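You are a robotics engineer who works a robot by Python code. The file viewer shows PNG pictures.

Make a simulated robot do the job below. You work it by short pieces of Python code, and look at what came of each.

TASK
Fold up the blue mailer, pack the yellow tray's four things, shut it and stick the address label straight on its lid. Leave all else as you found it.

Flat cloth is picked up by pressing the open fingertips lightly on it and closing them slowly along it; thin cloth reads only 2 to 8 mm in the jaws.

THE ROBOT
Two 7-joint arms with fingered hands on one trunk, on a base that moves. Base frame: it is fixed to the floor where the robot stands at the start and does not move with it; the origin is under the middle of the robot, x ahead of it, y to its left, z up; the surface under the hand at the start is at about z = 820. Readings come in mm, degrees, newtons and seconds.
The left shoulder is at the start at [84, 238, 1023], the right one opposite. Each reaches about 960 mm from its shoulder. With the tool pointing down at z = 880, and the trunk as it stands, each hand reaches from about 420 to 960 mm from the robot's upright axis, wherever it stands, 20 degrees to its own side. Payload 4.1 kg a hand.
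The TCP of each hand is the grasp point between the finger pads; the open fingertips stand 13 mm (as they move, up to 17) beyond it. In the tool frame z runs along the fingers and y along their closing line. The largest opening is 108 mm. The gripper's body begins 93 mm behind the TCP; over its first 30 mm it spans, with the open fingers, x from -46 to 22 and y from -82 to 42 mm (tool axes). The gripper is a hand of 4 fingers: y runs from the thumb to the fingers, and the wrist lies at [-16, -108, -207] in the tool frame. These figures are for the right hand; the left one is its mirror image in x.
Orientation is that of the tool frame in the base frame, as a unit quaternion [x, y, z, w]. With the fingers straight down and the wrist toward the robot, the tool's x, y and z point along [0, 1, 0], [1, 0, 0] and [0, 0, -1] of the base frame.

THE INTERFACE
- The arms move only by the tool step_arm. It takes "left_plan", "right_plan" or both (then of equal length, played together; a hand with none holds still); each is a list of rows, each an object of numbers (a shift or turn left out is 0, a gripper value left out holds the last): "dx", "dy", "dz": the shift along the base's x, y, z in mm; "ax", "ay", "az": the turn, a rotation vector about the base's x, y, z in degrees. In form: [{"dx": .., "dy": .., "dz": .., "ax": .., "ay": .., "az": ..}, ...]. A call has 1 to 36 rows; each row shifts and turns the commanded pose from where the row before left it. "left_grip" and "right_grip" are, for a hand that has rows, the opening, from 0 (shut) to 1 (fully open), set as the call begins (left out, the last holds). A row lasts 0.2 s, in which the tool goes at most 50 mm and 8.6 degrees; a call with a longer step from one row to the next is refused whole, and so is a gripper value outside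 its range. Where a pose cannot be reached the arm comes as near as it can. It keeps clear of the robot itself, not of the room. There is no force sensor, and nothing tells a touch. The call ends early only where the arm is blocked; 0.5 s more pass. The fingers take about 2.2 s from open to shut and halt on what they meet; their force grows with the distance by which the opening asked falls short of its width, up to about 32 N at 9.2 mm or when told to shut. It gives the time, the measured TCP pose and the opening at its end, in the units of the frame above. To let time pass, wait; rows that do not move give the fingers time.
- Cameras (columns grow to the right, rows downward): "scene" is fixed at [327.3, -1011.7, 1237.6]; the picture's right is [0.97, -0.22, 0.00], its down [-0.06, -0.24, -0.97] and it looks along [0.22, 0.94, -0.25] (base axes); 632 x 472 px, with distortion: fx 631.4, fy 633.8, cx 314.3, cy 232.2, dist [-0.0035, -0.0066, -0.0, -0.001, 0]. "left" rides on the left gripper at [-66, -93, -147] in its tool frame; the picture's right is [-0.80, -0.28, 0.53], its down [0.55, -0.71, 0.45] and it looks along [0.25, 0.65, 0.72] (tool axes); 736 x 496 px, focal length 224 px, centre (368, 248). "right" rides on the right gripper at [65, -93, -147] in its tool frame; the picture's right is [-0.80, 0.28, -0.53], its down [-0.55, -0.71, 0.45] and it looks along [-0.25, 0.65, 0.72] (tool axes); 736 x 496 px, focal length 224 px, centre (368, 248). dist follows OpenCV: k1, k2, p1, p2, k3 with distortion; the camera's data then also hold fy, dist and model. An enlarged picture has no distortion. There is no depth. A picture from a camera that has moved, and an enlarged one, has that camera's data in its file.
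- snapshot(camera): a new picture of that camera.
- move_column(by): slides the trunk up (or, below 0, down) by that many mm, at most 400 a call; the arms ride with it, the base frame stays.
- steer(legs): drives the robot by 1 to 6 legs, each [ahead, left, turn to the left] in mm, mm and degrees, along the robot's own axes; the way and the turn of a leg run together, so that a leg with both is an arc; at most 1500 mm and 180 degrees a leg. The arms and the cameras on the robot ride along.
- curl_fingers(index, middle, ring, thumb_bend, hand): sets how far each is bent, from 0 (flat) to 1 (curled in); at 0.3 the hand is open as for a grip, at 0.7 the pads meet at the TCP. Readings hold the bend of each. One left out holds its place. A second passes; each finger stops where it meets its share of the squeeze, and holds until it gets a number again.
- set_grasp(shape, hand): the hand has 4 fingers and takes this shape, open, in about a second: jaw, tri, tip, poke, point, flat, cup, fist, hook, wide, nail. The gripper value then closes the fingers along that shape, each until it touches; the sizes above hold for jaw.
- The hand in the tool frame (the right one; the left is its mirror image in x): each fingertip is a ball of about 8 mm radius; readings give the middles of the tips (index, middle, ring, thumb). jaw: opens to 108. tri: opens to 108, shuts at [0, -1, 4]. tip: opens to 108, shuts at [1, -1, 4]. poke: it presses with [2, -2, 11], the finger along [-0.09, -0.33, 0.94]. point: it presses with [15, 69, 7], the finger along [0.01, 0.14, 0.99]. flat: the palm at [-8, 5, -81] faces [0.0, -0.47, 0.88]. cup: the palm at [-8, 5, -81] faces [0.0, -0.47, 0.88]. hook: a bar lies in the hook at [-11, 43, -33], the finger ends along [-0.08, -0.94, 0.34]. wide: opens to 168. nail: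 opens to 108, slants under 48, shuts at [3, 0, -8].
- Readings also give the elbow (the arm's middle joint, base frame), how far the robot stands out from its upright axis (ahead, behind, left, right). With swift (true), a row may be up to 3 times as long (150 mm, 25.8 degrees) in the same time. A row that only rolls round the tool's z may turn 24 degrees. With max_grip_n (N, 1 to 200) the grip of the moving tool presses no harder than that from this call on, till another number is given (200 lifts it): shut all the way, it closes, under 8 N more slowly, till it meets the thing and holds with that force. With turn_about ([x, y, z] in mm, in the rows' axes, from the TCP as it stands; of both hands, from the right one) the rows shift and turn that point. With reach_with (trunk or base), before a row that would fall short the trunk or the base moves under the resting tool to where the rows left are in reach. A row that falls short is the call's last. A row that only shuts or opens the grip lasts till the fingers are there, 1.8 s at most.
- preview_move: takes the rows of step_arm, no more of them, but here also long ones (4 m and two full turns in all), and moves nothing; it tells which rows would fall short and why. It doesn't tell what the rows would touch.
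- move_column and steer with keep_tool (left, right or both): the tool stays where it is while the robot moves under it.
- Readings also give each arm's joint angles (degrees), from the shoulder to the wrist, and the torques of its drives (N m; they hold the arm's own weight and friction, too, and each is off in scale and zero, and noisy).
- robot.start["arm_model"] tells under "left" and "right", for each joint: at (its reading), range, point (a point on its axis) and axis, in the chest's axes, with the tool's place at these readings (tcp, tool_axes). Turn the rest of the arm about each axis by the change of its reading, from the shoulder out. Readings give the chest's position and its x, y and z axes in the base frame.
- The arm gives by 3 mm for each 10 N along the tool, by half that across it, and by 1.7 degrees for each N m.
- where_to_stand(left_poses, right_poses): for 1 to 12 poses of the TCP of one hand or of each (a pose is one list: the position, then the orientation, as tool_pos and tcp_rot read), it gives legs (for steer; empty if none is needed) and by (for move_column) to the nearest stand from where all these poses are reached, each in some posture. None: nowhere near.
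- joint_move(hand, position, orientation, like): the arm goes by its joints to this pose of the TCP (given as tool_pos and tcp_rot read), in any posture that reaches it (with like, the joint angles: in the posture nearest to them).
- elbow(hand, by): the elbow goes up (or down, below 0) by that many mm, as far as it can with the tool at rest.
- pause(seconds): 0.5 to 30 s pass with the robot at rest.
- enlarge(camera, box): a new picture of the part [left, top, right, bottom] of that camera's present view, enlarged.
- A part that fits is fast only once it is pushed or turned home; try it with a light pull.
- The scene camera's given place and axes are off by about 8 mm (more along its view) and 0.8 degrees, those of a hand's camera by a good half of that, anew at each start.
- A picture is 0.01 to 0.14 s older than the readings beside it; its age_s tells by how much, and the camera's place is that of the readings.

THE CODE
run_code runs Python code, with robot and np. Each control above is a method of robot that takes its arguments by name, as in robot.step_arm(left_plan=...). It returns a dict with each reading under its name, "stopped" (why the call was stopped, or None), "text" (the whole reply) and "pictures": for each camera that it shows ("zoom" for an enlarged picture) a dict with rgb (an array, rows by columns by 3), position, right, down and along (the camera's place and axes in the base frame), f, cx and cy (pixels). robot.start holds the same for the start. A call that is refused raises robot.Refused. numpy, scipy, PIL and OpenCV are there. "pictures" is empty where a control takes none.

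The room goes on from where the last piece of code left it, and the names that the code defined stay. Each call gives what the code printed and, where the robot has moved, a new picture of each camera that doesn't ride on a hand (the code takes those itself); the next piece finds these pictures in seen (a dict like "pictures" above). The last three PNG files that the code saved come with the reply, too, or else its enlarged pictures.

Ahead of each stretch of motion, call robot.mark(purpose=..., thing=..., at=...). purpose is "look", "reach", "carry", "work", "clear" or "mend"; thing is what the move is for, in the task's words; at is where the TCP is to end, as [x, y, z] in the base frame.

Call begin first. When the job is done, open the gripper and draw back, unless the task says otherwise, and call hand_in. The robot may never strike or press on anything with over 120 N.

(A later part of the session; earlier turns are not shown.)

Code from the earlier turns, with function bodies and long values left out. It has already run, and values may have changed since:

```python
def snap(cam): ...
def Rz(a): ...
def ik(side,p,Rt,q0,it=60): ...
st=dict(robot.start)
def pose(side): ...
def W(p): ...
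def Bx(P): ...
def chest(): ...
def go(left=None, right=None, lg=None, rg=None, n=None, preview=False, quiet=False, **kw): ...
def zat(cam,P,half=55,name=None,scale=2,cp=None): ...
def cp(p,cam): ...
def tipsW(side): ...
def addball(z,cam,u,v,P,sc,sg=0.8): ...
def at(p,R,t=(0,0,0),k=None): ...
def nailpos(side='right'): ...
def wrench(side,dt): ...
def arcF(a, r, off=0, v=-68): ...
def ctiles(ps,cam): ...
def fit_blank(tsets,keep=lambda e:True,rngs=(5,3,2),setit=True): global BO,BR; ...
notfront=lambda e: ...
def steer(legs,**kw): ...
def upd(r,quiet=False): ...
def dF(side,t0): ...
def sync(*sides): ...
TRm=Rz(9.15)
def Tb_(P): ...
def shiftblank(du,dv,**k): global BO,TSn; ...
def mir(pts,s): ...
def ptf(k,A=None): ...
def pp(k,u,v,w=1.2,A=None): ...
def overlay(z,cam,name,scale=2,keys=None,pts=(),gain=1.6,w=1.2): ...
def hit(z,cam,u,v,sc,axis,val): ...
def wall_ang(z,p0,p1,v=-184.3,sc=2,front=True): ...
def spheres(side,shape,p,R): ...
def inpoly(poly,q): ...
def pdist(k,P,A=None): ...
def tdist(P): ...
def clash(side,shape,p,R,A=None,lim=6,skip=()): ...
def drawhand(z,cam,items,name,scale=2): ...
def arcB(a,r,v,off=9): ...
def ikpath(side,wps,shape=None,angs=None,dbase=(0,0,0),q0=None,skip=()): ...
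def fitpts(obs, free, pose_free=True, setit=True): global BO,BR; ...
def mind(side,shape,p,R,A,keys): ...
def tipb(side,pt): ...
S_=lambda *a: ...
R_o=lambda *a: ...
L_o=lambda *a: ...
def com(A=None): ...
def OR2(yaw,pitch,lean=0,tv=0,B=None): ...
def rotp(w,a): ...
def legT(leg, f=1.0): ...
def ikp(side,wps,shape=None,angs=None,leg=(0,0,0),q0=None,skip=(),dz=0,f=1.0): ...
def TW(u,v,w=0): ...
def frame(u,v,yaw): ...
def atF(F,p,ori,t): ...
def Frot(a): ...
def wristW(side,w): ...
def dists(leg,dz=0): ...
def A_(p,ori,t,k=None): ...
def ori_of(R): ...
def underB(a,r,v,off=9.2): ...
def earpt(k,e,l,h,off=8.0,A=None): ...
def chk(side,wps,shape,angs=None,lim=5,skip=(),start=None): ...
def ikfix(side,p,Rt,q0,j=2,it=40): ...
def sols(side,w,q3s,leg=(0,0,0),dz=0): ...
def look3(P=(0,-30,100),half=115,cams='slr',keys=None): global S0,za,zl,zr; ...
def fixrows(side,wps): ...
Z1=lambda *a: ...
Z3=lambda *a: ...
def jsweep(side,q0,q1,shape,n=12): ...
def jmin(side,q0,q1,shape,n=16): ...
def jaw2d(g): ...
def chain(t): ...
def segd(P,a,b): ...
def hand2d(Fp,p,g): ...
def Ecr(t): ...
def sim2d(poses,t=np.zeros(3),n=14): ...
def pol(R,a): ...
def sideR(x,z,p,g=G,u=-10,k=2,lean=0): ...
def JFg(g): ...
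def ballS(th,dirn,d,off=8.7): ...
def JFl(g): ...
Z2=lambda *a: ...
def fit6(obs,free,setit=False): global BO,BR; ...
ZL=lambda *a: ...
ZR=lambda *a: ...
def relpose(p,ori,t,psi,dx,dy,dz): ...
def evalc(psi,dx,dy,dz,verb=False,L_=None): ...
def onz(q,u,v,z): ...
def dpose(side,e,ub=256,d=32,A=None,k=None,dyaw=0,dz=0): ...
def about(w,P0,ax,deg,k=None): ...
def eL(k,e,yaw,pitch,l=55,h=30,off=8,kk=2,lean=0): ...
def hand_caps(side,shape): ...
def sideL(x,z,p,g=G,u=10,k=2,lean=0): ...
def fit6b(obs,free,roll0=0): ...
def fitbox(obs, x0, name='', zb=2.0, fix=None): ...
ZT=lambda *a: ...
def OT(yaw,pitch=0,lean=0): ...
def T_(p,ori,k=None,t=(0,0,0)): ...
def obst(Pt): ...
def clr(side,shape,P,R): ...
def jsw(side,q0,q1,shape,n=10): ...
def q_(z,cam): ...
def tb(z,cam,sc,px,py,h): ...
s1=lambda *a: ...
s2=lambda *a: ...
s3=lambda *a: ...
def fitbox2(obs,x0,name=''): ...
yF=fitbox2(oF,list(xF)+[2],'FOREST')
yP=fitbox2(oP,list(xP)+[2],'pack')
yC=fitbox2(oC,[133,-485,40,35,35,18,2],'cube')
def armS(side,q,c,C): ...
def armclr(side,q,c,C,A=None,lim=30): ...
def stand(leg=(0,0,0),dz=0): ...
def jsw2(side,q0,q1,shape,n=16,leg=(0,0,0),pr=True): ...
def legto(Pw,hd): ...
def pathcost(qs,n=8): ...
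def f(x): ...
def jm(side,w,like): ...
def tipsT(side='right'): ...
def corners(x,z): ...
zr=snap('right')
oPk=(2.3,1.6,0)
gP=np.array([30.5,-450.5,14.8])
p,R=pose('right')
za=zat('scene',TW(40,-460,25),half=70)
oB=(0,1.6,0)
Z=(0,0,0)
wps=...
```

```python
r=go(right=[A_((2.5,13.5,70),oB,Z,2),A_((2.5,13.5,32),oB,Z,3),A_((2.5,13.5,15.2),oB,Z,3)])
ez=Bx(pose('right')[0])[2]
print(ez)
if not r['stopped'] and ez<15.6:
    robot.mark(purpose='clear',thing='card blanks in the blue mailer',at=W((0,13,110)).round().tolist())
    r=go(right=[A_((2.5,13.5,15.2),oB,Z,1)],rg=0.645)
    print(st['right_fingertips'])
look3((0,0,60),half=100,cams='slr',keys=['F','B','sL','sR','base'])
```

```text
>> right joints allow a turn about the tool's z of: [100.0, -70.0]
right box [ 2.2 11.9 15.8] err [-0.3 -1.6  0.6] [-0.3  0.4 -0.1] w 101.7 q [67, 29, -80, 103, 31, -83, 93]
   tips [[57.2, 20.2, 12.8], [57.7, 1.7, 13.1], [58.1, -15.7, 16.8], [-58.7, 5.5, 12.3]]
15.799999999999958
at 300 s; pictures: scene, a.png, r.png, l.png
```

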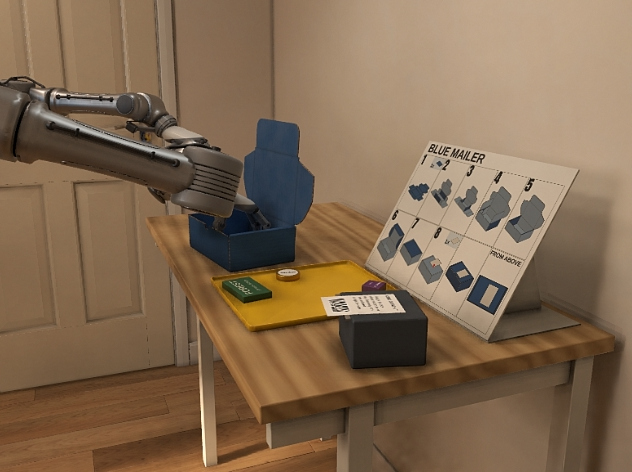

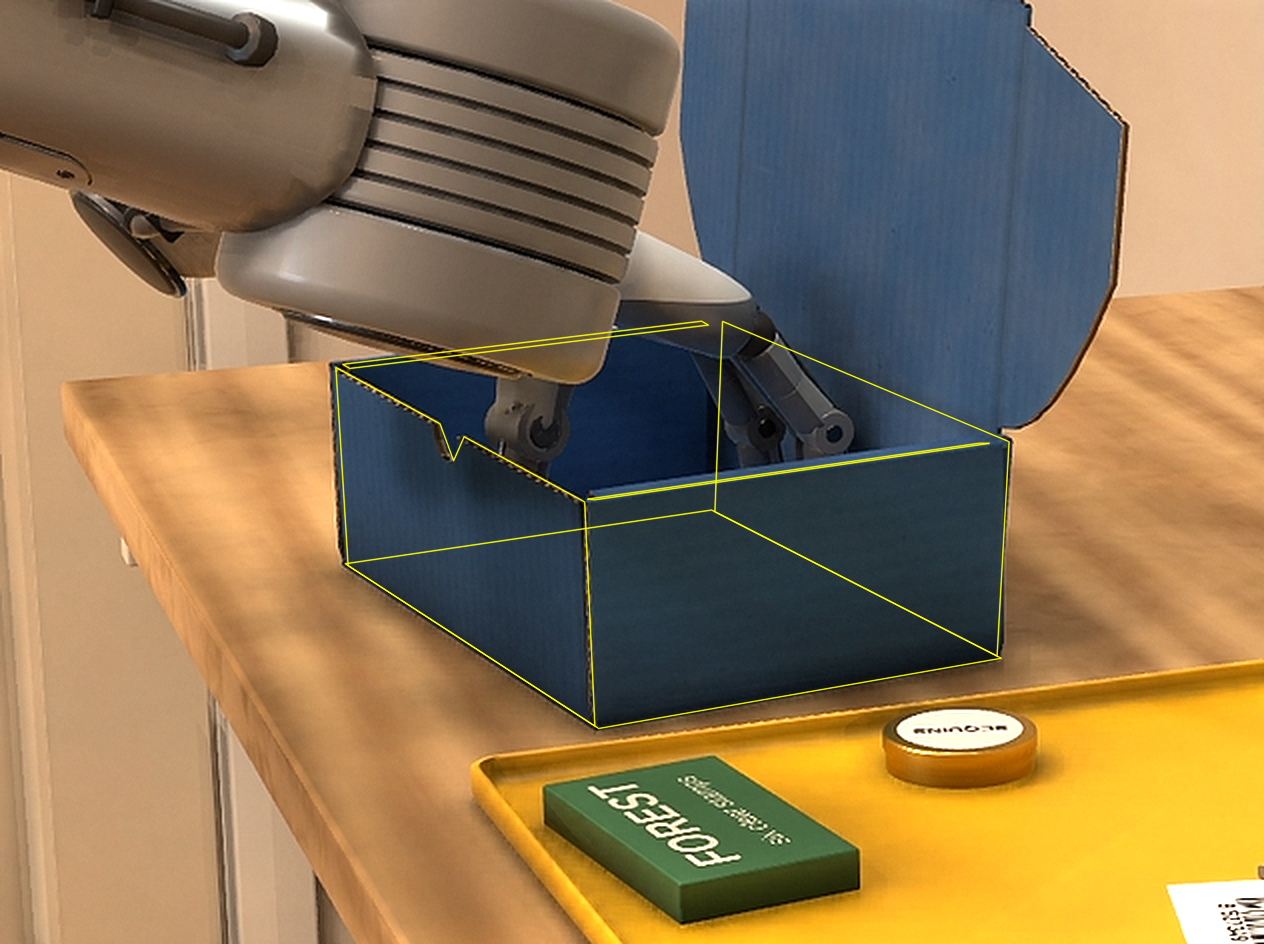

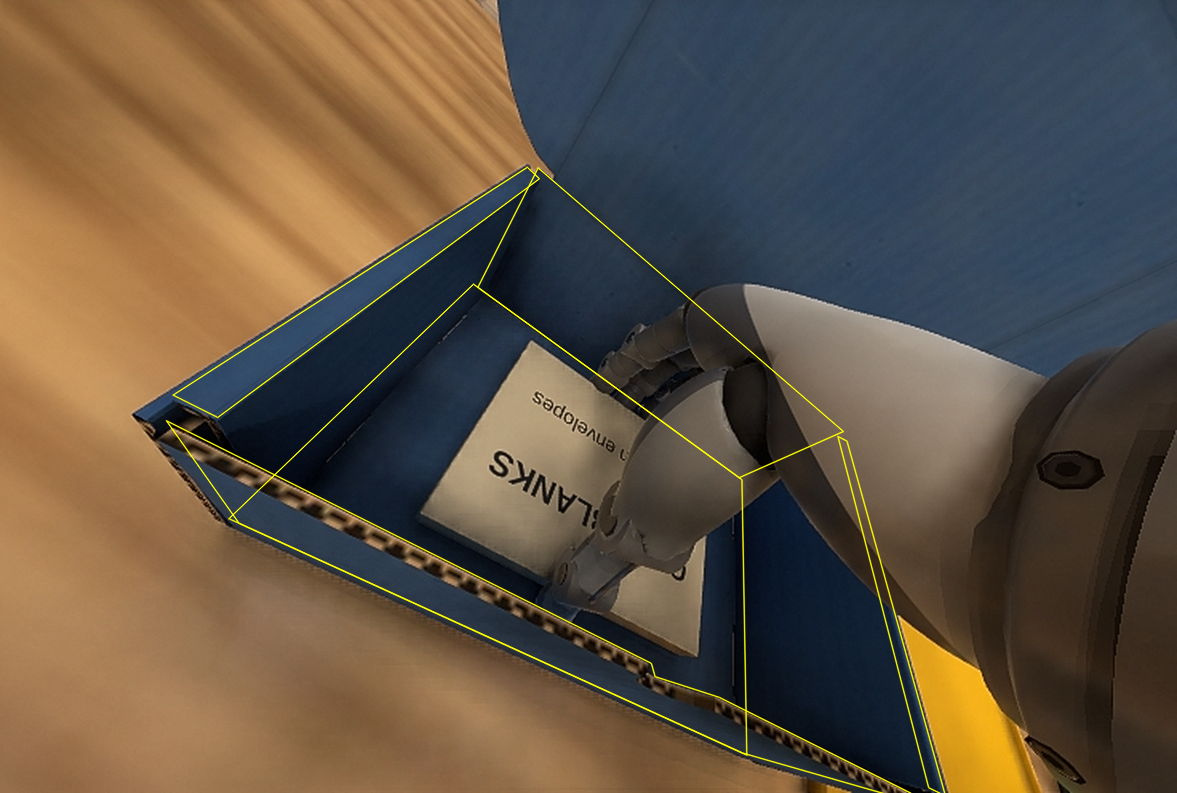

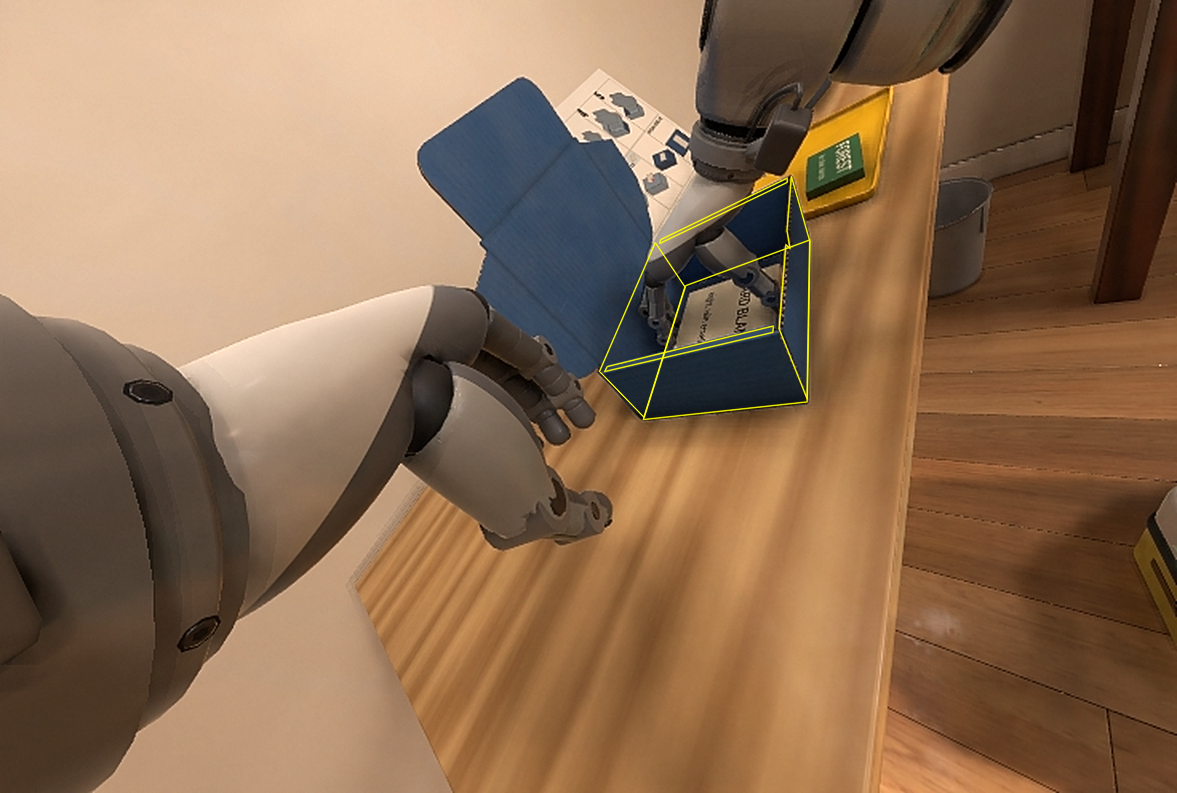

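```python
robot.mark(purpose='clear',thing='card blanks in the blue mailer',at=W((0,13,105)).round().tolist())
r=go(right=[A_((2.3,14,15.0),oB,Z,1)],rg=0.645)
print(st['right_fingertips'])
oF_=(99.4,1.3,0);tF=(-7,-2.8,0)
out=[A_((2.0,14,30),oB,Z,2),A_((1.5,14,66),oB,Z,2),A_((0,10,104),oB,Z,2)]
nxt=[A_((-18,-40,122),(12,1.5,0),Z,2),A_((-45,-120,126),(36,1.5,0),Z,3),A_((-80,-200,120),(60,1.4,0),Z,3),T_((-95,-392,92),(90,1.3,0),3,tF),T_((yF[0],yF[1],58),oF_,2,tF),T_((yF[0],yF[1],38),oF_,2,tF)]
chk('right',out+nxt,1.0,lim=12)
q=ikp('right',out+nxt)
zr=snap('right');overlay(zr,'right','r.png',scale=1.6,gain=1.3,keys=['F','B','base'])
```

```text
>> right joints allow a turn about the tool's z of: [100.0, -70.0]
right box [ 1.1 13.7 13.4] err [-1.2 -0.3 -1.6] [-0.2  0.3 -0.1] w 107.5 q [67, 29, -80, 103, 31, -83, 93]
   tips [[60.2, 22.0, 11.0], [59.9, 3.7, 10.8], [61.6, -13.4, 14.4], [-62.6, 5.9, 12.4]]
[[8.5, 59.0, 3.7], [-9.8, 58.7, 3.9], [-27.0, 60.6, 0.5], [-7.9, -63.7, -0.4]]
0 [ 2 14 30] wr 525 index/base:10 middle/base:10 thumb/base:8 thumb/F:8 index/B:-1 middle/B:-1 ring/B:-0 index/lid:3 middle/lid:3 ring/lid:3 thumb/table:11
1 [ 1 14 66] wr 516 thumb/F:8 index/B:1 middle/B:1 ring/B:1 index/lid:2 middle/lid:2 ring/lid:3
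2 [  0  10 104] wr 507 thumb/F:8 index/B:8 middle/B:8 ring/B:9 index/lid:4 middle/lid:4 ring/lid:4
3 [-18 -40 122] wr 465 index/lid:9 middle/lid:9 ring/lid:9
4 [ -45 -120  126] wr 437 
5 [ -80 -200  120] wr 446 
6 [-110 -235   92] wr 467 
7 [-111 -249   58] wr 494 
8 [-111 -249   38] wr 499 
[ 2 14 30] [ 64  28 -74 103  29 -86  88] e 0.0 mg 29 elbT [-190. -497.  217.] 
[ 1 14 66] [ 69  30 -75 106  34 -87  90] e 0.0 mg 28 elbT [-178. -500.  253.] 
[  0  10 104] [ 76  33 -77 109  41 -86  93] e 0.0 mg 29 elbT [-167. -506.  302.] 
[-18 -40 122] [ 73  44 -74 118  42 -79  81] e 0.0 mg 26 elbT [-180. -579.  312.] 
[ -45 -120  126] [ 64  60 -66 125  53 -61  50] e 0.0 mg 19 elbT [-228. -684.  314.] 
[ -80 -200  120] [ 56  72 -56 125  81 -51   6] e 0.0 mg 19 elbT [-285. -753.  328.] 
[-110 -235   92] [ 47  72 -46 121 100 -59 -28] e 0.0 mg 23 elbT [-305. -767.  301.] 
[-111 -249   58] [ 43  68 -43 115 103 -65 -43] e 0.0 mg 29 elbT [-305. -759.  270.] 
[-111 -249   38] [ 41  66 -43 115 101 -65 -44] e 0.0 mg 29 elbT [-307. -756.  256.]
at 301 s; pictures: scene, r.png
```

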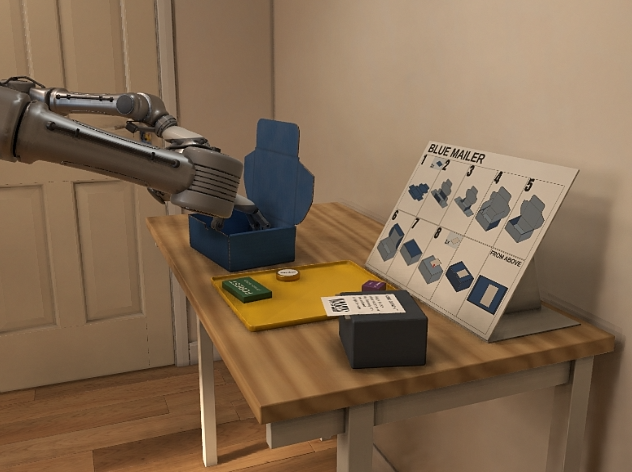

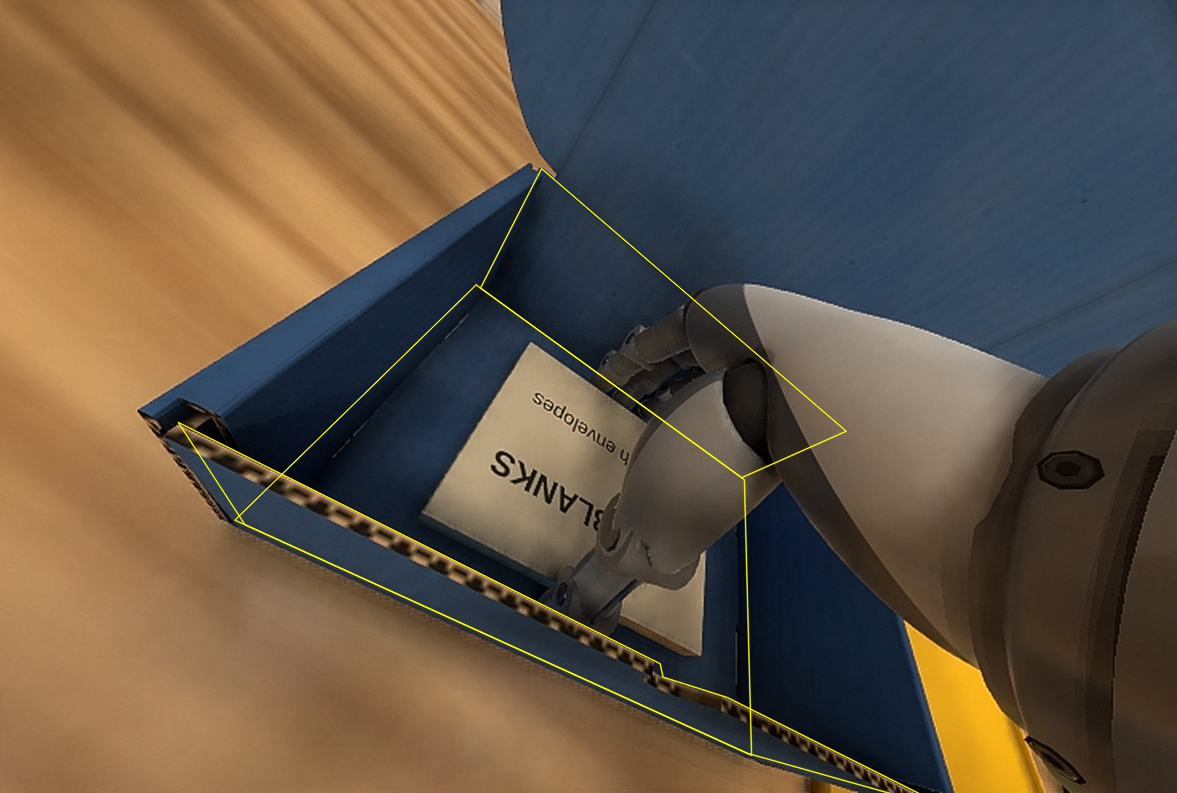

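```python
out=[A_((2.3,14,28),oB,Z,2),A_((1.5,14,66),oB,Z,2),A_((0,10,104),oB,Z,2)]
robot.mark(purpose='reach',thing='FOREST stamp set on the yellow tray',at=TW(yF[0],yF[1],15).round().tolist())
r=go(right=fixrows('right',out+nxt))
print(tipsT())
zr=snap('right');overlay(zr,'right','r.png',scale=1.6,gain=1.3,keys=[],pts=corners(yF,16.2))
S0=snap('scene');p,R=pose('right');za=zat('scene',TW(-70,-380,40),half=80);overlay(za,'scene','a.png',scale=2,keys=['F','B','base'],gain=1.2,pts=[p+R@np.array(t) for t in st['right_fingertips']])
zl=snap('left');overlay(zl,'left','l.png',scale=1.6,gain=1.5,keys=['F','B','base'])
```

```text
>> right joints allow a turn about the tool's z of: [170.0, -160.0]
right box [-111.5 -248.6   38.4] err [-0.3  0.1  0.3] [-0.1  0.3 -0. ] w 108.7 q [60, 74, -69, 116, 112, -50, -48]
   tips [[-120.0, -187.7, 35.5], [-101.1, -186.8, 36.5], [-84.0, -186.5, 39.1], [-104.4, -309.5, 35.5]]
[[-119.6, -344.5, 35.5], [-101.1, -340.3, 36.5], [-84.4, -337.2, 39.1], [-83.6, -461.8, 35.5]]
at 307 s; pictures: scene, r.png, a.png, l.png
```

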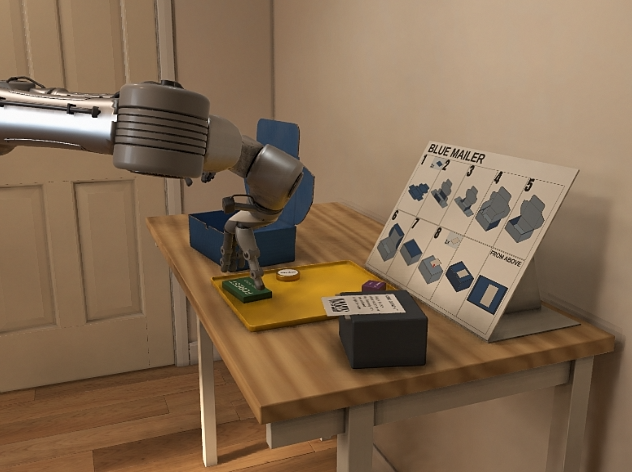

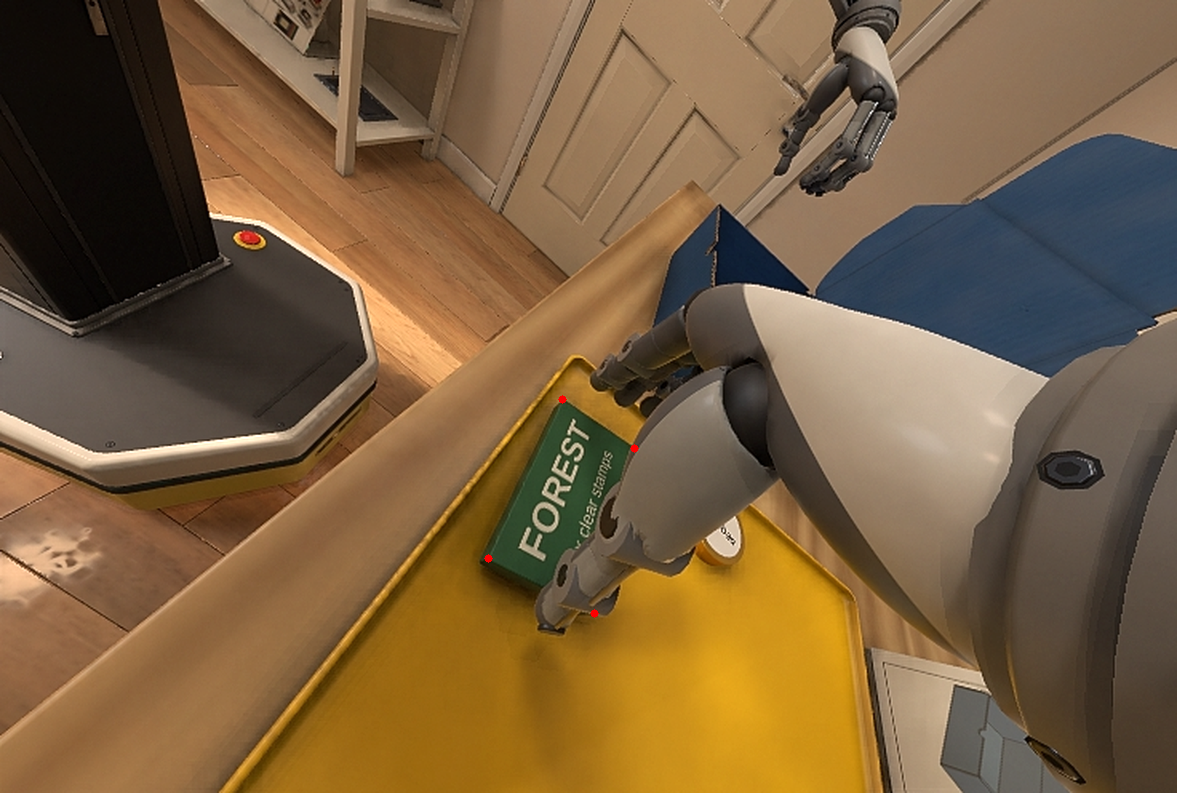

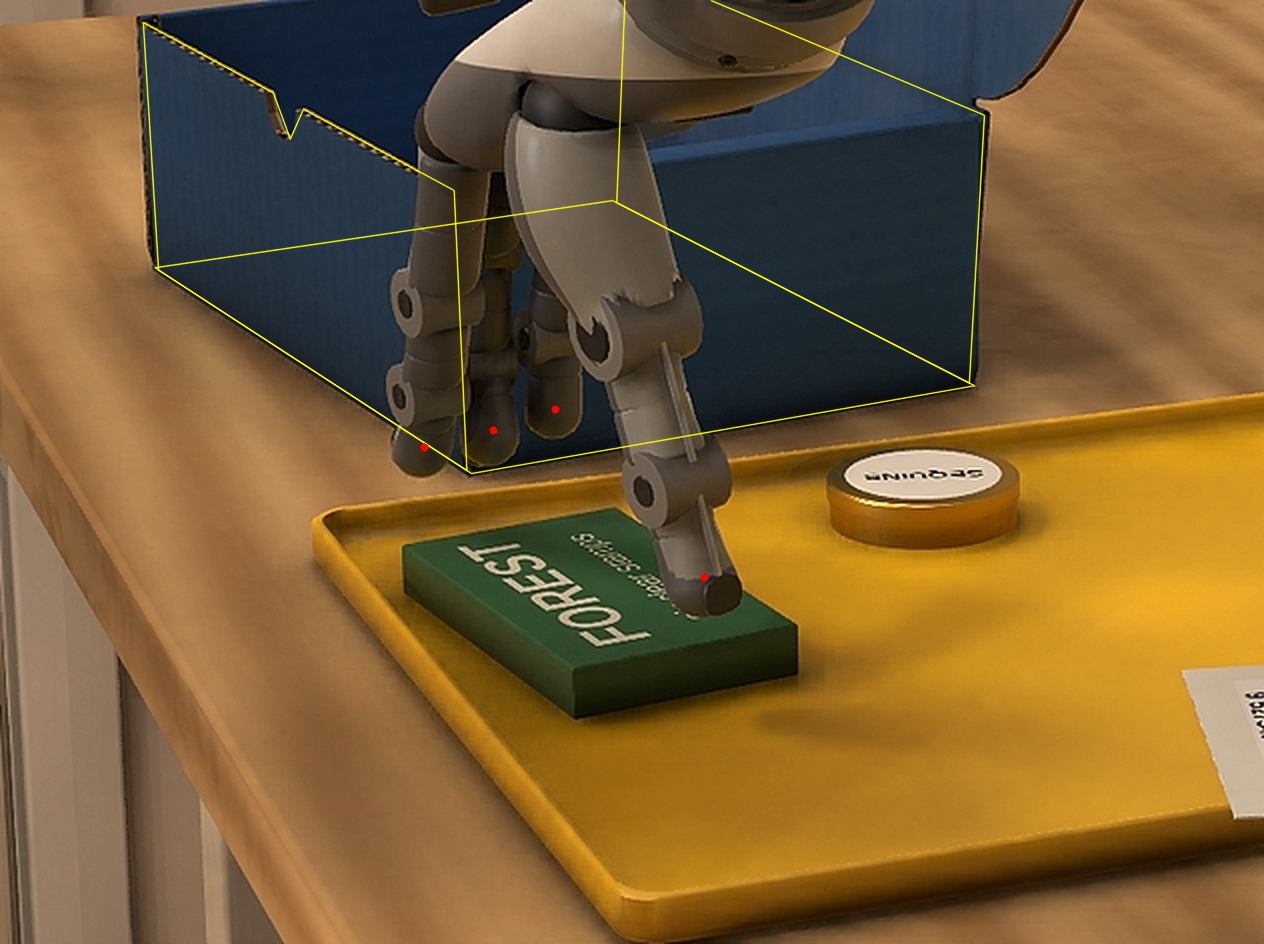

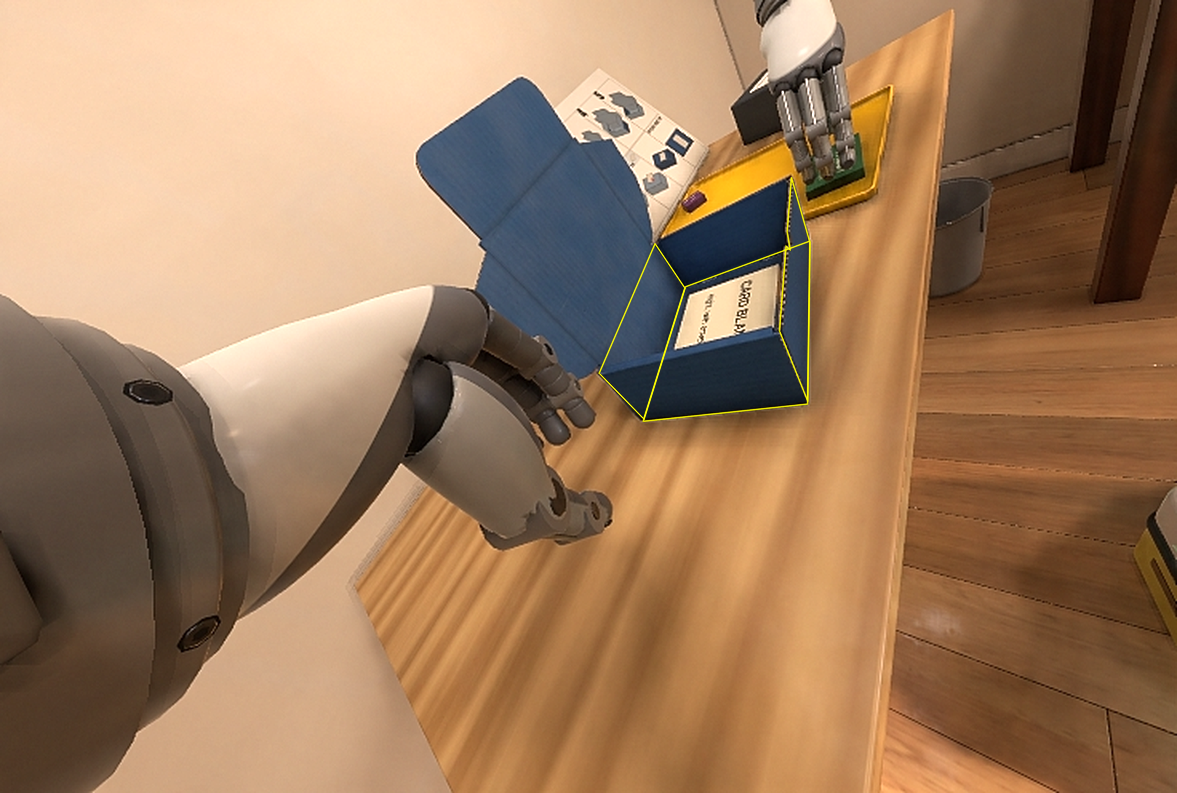

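```python
tF=(-7.5,1.5,0);oF_=(99.4,1.5,0)
r=go(right=[T_((yF[0],yF[1],27),oF_,2,tF),T_((yF[0],yF[1],15.2),oF_,2,tF)])
print(tipsT())
r=go(right=[T_((yF[0],yF[1],15.2),oF_,1,tF)],rg=0.45,max_grip_n=12)
print(st['right_fingertips'],tipsT())
zG=Tb_(pose('right')[0])[2]
oBF=(90,1.5,0)
wps=[T_((yF[0],yF[1],24),oF_,1,tF),T_((yF[0]+3,yF[1]+3,64),oF_,2,tF),A_((-85,-205,104),oBF,tF,2),A_((-50,-130,114),oBF,tF,2),A_((-15,-35,112),oBF,tF,3),A_((0,15,100),oBF,tF,2),A_((2,20,62),oBF,tF,2),A_((2,20,36),oBF,tF,2),A_((2,20,zG+9.6),oBF,tF,2)]
chk('right',wps,0.92,lim=15)
c,C=chest();q=st['right_joint angles']
for w in wps:
    q,e,mg=ik('right',C.T@(w[0]-c),C.T@w[1],q);print(q.round(),armclr('right',q,c,C,lim=40))
S0=snap('scene');p,R=pose('right');za=zat('scene',TW(-80,-400,20),half=60);overlay(za,'scene','a.png',scale=1.5,keys=[],gain=1.2,pts=[p+R@np.array(t) for t in st['right_fingertips']])
```

```text
>> right joints allow a turn about the tool's z of: [170.0, -160.0]
right box [-112.3 -252.7   15.3] err [-0.6  0.2  0.1] [0.1 0.1 0.1] w 108.7 q [59, 74, -71, 114, 112, -47, -51]
   tips [[-120.9, -191.9, 12.8], [-102.0, -190.9, 13.9], [-85.0, -190.7, 16.5], [-105.1, -313.6, 11.9]]
[[-119.8, -348.7, 12.8], [-101.3, -344.6, 13.9], [-84.6, -341.4, 16.5], [-83.5, -466.0, 11.9]]
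  >> right joints allow a turn about the tool's z of: [170.0, -160.0]
right box [-112.3 -252.4   15.8] err [-0.6  0.5  0.6] [0.1 0.1 0.1] w 100.7 q [59, 74, -71, 114, 112, -47, -51]
   tips [[-119.4, -197.2, 12.4], [-102.6, -197.1, 13.5], [-85.3, -198.7, 17.0], [-105.0, -311.5, 12.2]]
[[7.4, 55.0, 5.0], [-9.4, 55.3, 3.9], [-26.7, 53.9, 0.3], [-7.6, -59.1, 1.9]] [[-117.4, -353.8, 12.4], [-100.9, -350.7, 13.5], [-83.5, -349.4, 17.0], [-83.8, -463.9, 12.2]]
0 [-112 -253   24] wr 502 index/table:8 middle/table:8 ring/table:12 thumb/table:7
1 [-108 -251   64] wr 495 
2 [ -93 -206  104] wr 495 
3 [ -58 -131  114] wr 523 
4 [-23 -36 112] wr 565 
5 [ -7  14 100] wr 590 
6 [-5 19 62] wr 599 
7 [-5 19 36] wr 604 
8 [-5 19 25] wr 606 index/base:12 middle/base:12 thumb/base:11 index/table:14 middle/table:14 thumb/table:13
[ 43.  68. -48. 114. 103. -61. -46.] 
[ 44.  68. -42. 115. 104. -66. -43.] 
[ 52.  65. -44. 115. 104. -67. -36.] 
[ 60.  55. -50. 109. 100. -67. -30.] 
[ 66.  42. -54.  99.  95. -67. -26.] 
[ 68.  34. -56.  93.  92. -66. -26.] wrist/T:38
[ 65.  32. -56.  90.  89. -64. -28.] wrist/T:34
[ 63.  31. -57.  89.  87. -63. -29.] wrist/lid:34 wrist/T:34 wrist/dR:36
[ 62.  31. -57.  88.  86. -63. -30.] wrist/lid:33 wrist/T:33 wrist/dR:34
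at 309 s; pictures: scene, a.png
```

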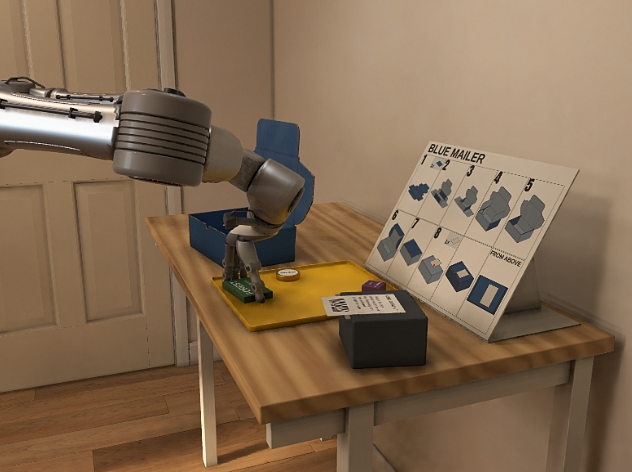

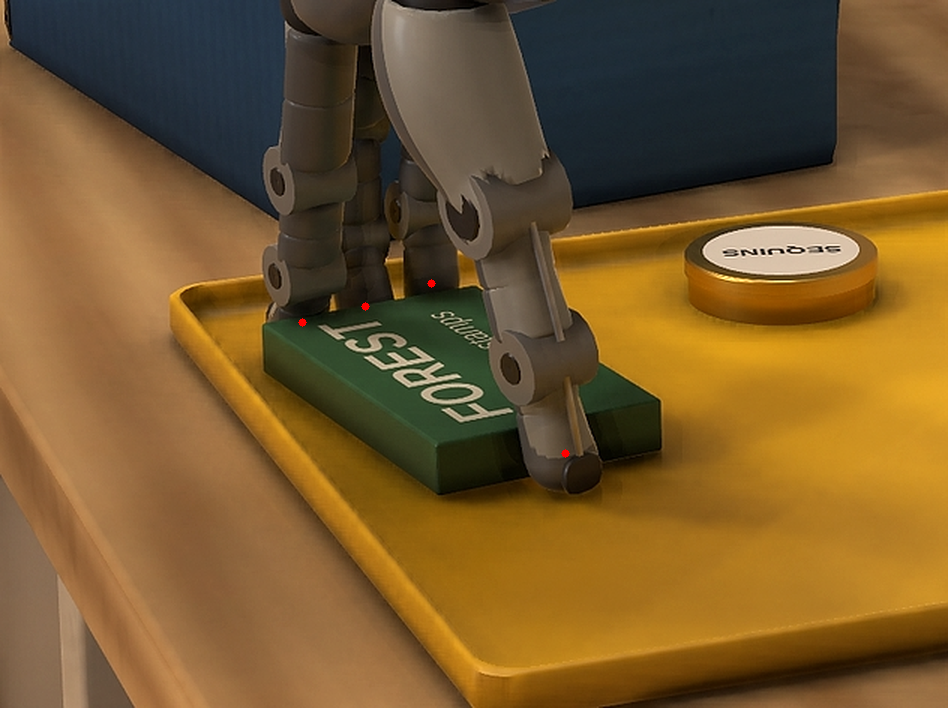

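```python
robot.mark(purpose='carry',thing='FOREST stamp set into the blue mailer',at=wps[-1][0].round().tolist())
r=go(right=fixrows('right',wps))
print(st['right_fingertips'])
if not r['stopped'] and st['right_gripper_width']>90:
    robot.mark(purpose='clear',thing='FOREST stamp set in the blue mailer',at=W((0,15,105)).round().tolist())
    r=go(right=[wps[-1][:2]+(1,)],rg=0.635)
    print(st['right_fingertips'])
look3((0,0,60),half=100,cams='slr',keys=['F','B','base'])
for g in (0.25,0.3,0.4,0.45,0.55,0.6): print(g,[np.round(x[-1],1) for x in jaw2d(float(g))])
```

```text
>> right joints allow a turn about the tool's z of: [190.0, -90.0]
right box [-5.3 19.2 26.9] err [0.2 0.7 1.5] [ 0.3  0.2 -0.3] w 101.1 q [74, 36, -75, 90, 99, -48, -30]
   tips [[-14.4, 74.1, 24.3], [5.0, 72.7, 24.8], [23.0, 73.0, 28.2], [1.2, -39.3, 22.7]]
[[9.4, 54.8, 4.3], [-10.0, 53.5, 3.7], [-28.0, 54.0, 0.3], [-6.8, -58.5, 2.4]]
  >> right joints allow a turn about the tool's z of: [190.0, -90.0]
right box [-7.  20.1 25.8] err [-1.5  1.6  0.4] [0.  0.1 0.1] w 106.0 q [74, 36, -75, 90, 99, -48, -30]
   tips [[-15.9, 76.8, 22.6], [1.9, 77.5, 23.7], [21.0, 77.2, 28.0], [0.4, -42.2, 22.5]]
[[8.9, 56.6, 4.7], [-8.9, 57.4, 3.6], [-28.0, 57.1, -0.7], [-7.3, -62.3, 1.6]]
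0.25 [array([21.5,  6.2]), array([-22. ,   4.6])]
0.3 [array([24.2,  6.5]), array([-24.6,   4.8])]
0.4 [array([29.6,  6.9]), array([-29.8,   5. ])]
0.45 [array([32.3,  7. ]), array([-32.4,   5. ])]
0.55 [array([37.7,  7. ]), array([-37.6,   4.9])]
0.6 [array([40.4,  6.9]), array([-40.2,   4.8])]
at 314 s; pictures: scene, a.png, r.png, l.png
```

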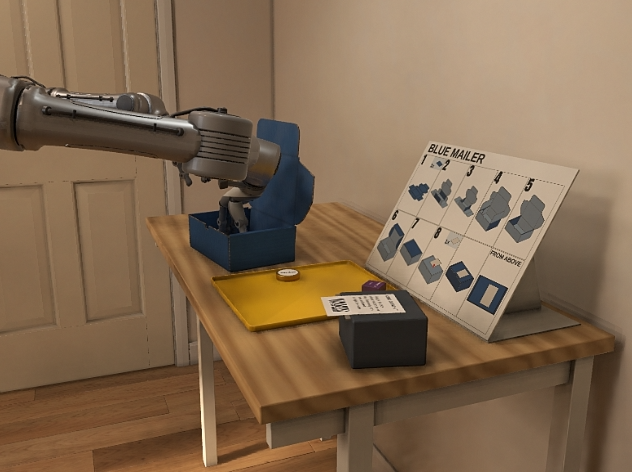

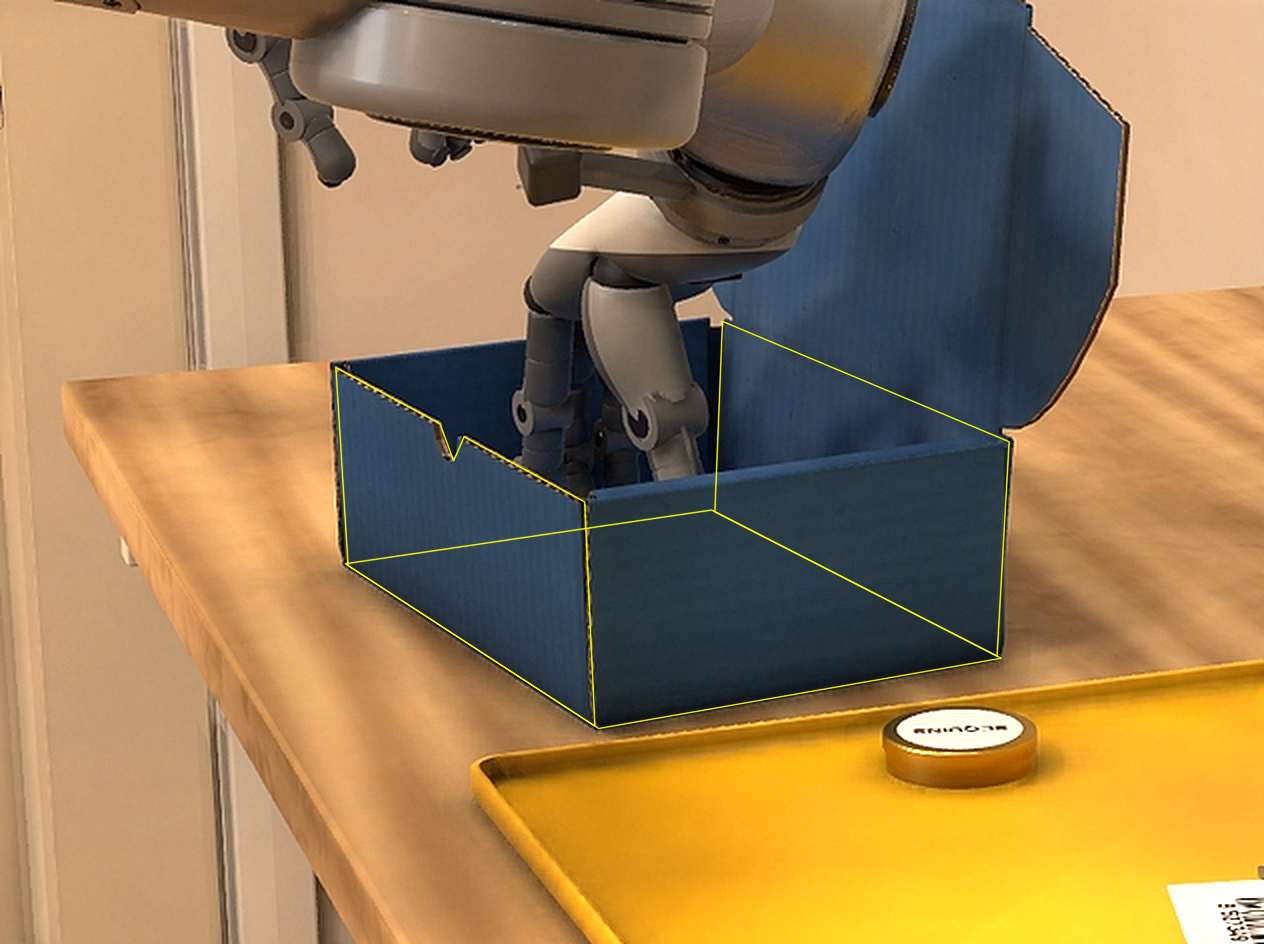

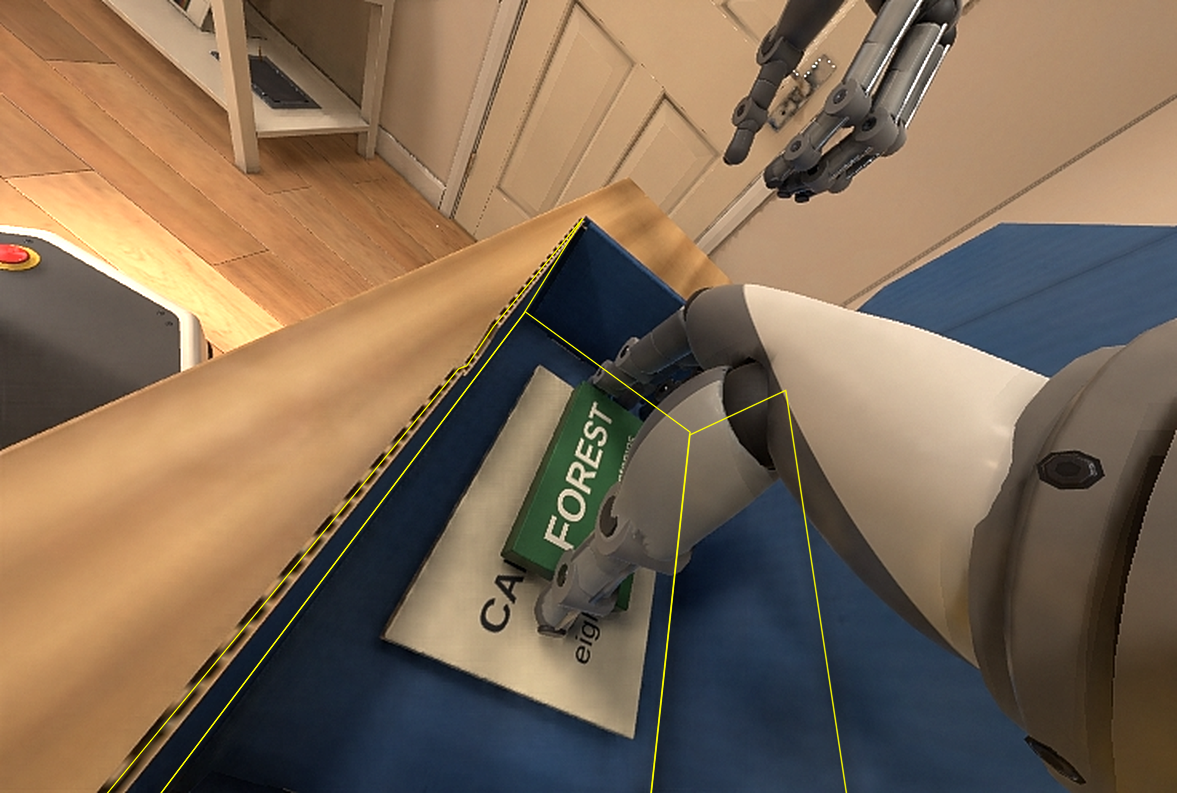

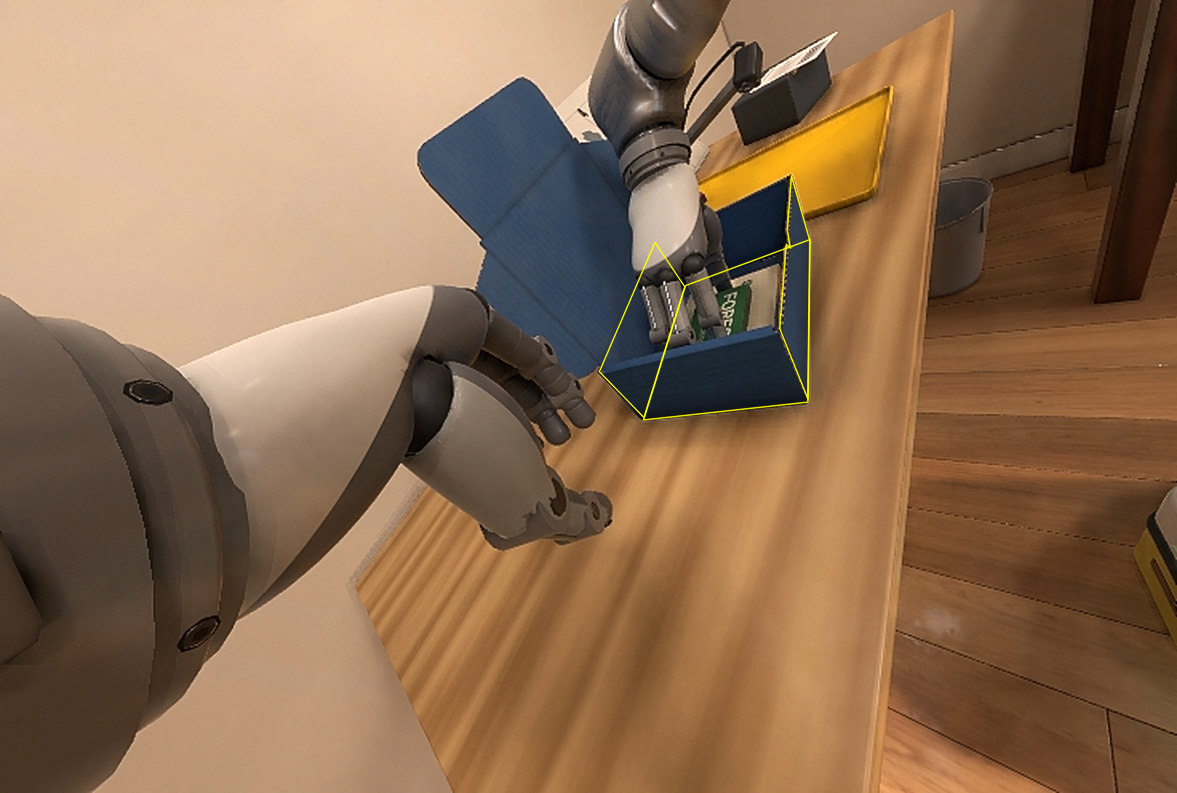

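```python
oT=(0,1.8,0);tT=(-0.5,-1.0,0);cT=(7.3,-352.3)
out=[A_((2,20,40),oBF,tF,1),A_((1,18,62),oBF,tF,1)]
nxt=[A_((-6,0,104),(82,1.5,0),Z,2),A_((-14,-70,118),(58,1.5,0),Z,3),A_((-14,-150,116),(33,1.6,0),Z,3),T_((-2,-345,92),(18,1.8,0),3,tT),T_(cT+(60,),(3,1.8,0),2,tT),T_(cT+(40,),oT,2,tT)]
chk('right',out,1.0,lim=15);chk('right',nxt,0.7,lim=15,start=out[-1][:2])
c,C=chest();q=st['right_joint angles']
for w in nxt:
    q,e,mg=ik('right',C.T@(w[0]-c),C.T@w[1],q);print(q.round(),armclr('right',q,c,C,lim=40))
r=go(right=fixrows('right',out),quiet=True)
robot.mark(purpose='reach',thing='sequin tin on the yellow tray',at=TW(*cT,18).round().tolist())
r=go(right=fixrows('right',nxt),rg=0.38)
print(st['right_fingertips'],tipsT())
circ=[TW(cT[0]+24.7*np.cos(a),cT[1]+24.7*np.sin(a),15.4) for a in np.arange(0,6.28,0.785)]
zr=snap('right');overlay(zr,'right','r.png',scale=1.6,gain=1.3,keys=[],pts=circ)
S0=snap('scene');p,R=pose('right');za=zat('scene',TW(7,-352,40),half=60);overlay(za,'scene','a.png',scale=1.6,keys=['F','B','base'],gain=1.2,pts=[p+R@np.array(t) for t in st['right_fingertips']])
```

```text
0 [-5 19 40] wr 602 index/sL:13 middle/sL:13 ring/sL:13 index/IL:12 middle/IL:12 ring/IL:12
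1 [-7 17 62] wr 596 index/sL:14 middle/sL:14 ring/sL:14 index/IL:14 middle/IL:14 ring/IL:14
0 [ -6   0 104] wr 571 
1 [-14 -70 118] wr 506 
2 [ -14 -150  116] wr 462 
3 [  -3 -208   92] wr 452 
4 [   5 -217   60] wr 462 
5 [   5 -217   40] wr 468 
[ 68.  39. -59.  98.  88. -60. -15.] 
[ 65.  51. -61. 112.  70. -57.  17.] 
[ 60.  59. -62. 120.  53. -61.  45.] 
[ 55.  61. -62. 120.  40. -71.  68.] 
[ 53.  56. -64. 117.  33. -80.  81.] 
[ 50.  53. -63. 116.  30. -82.  83.] 
  >> right joints allow a turn about the tool's z of: [180.0, -140.0]
  >> right joints allow a turn about the tool's z of: [90.0, -60.0]
right box [   4.2 -215.1   40.1] err [-0.6  1.6  0.1] [0.3 0.  0.2] w 64.4 q [61, 59, -77, 118, 33, -75, 92]
   tips [[45.4, -213.4, 36.6], [42.4, -231.5, 37.1], [39.9, -249.0, 41.0], [-35.5, -212.5, 35.7]]
[[8.5, 40.2, 4.8], [-9.8, 40.3, 4.2], [-27.5, 40.8, 0.2], [-4.1, -39.7, 3.2]] [[47.8, -341.7, 36.6], [47.9, -360.0, 37.1], [48.4, -377.7, 41.0], [-32.1, -354.6, 35.7]]
at 319 s; pictures: scene, r.png, a.png
```

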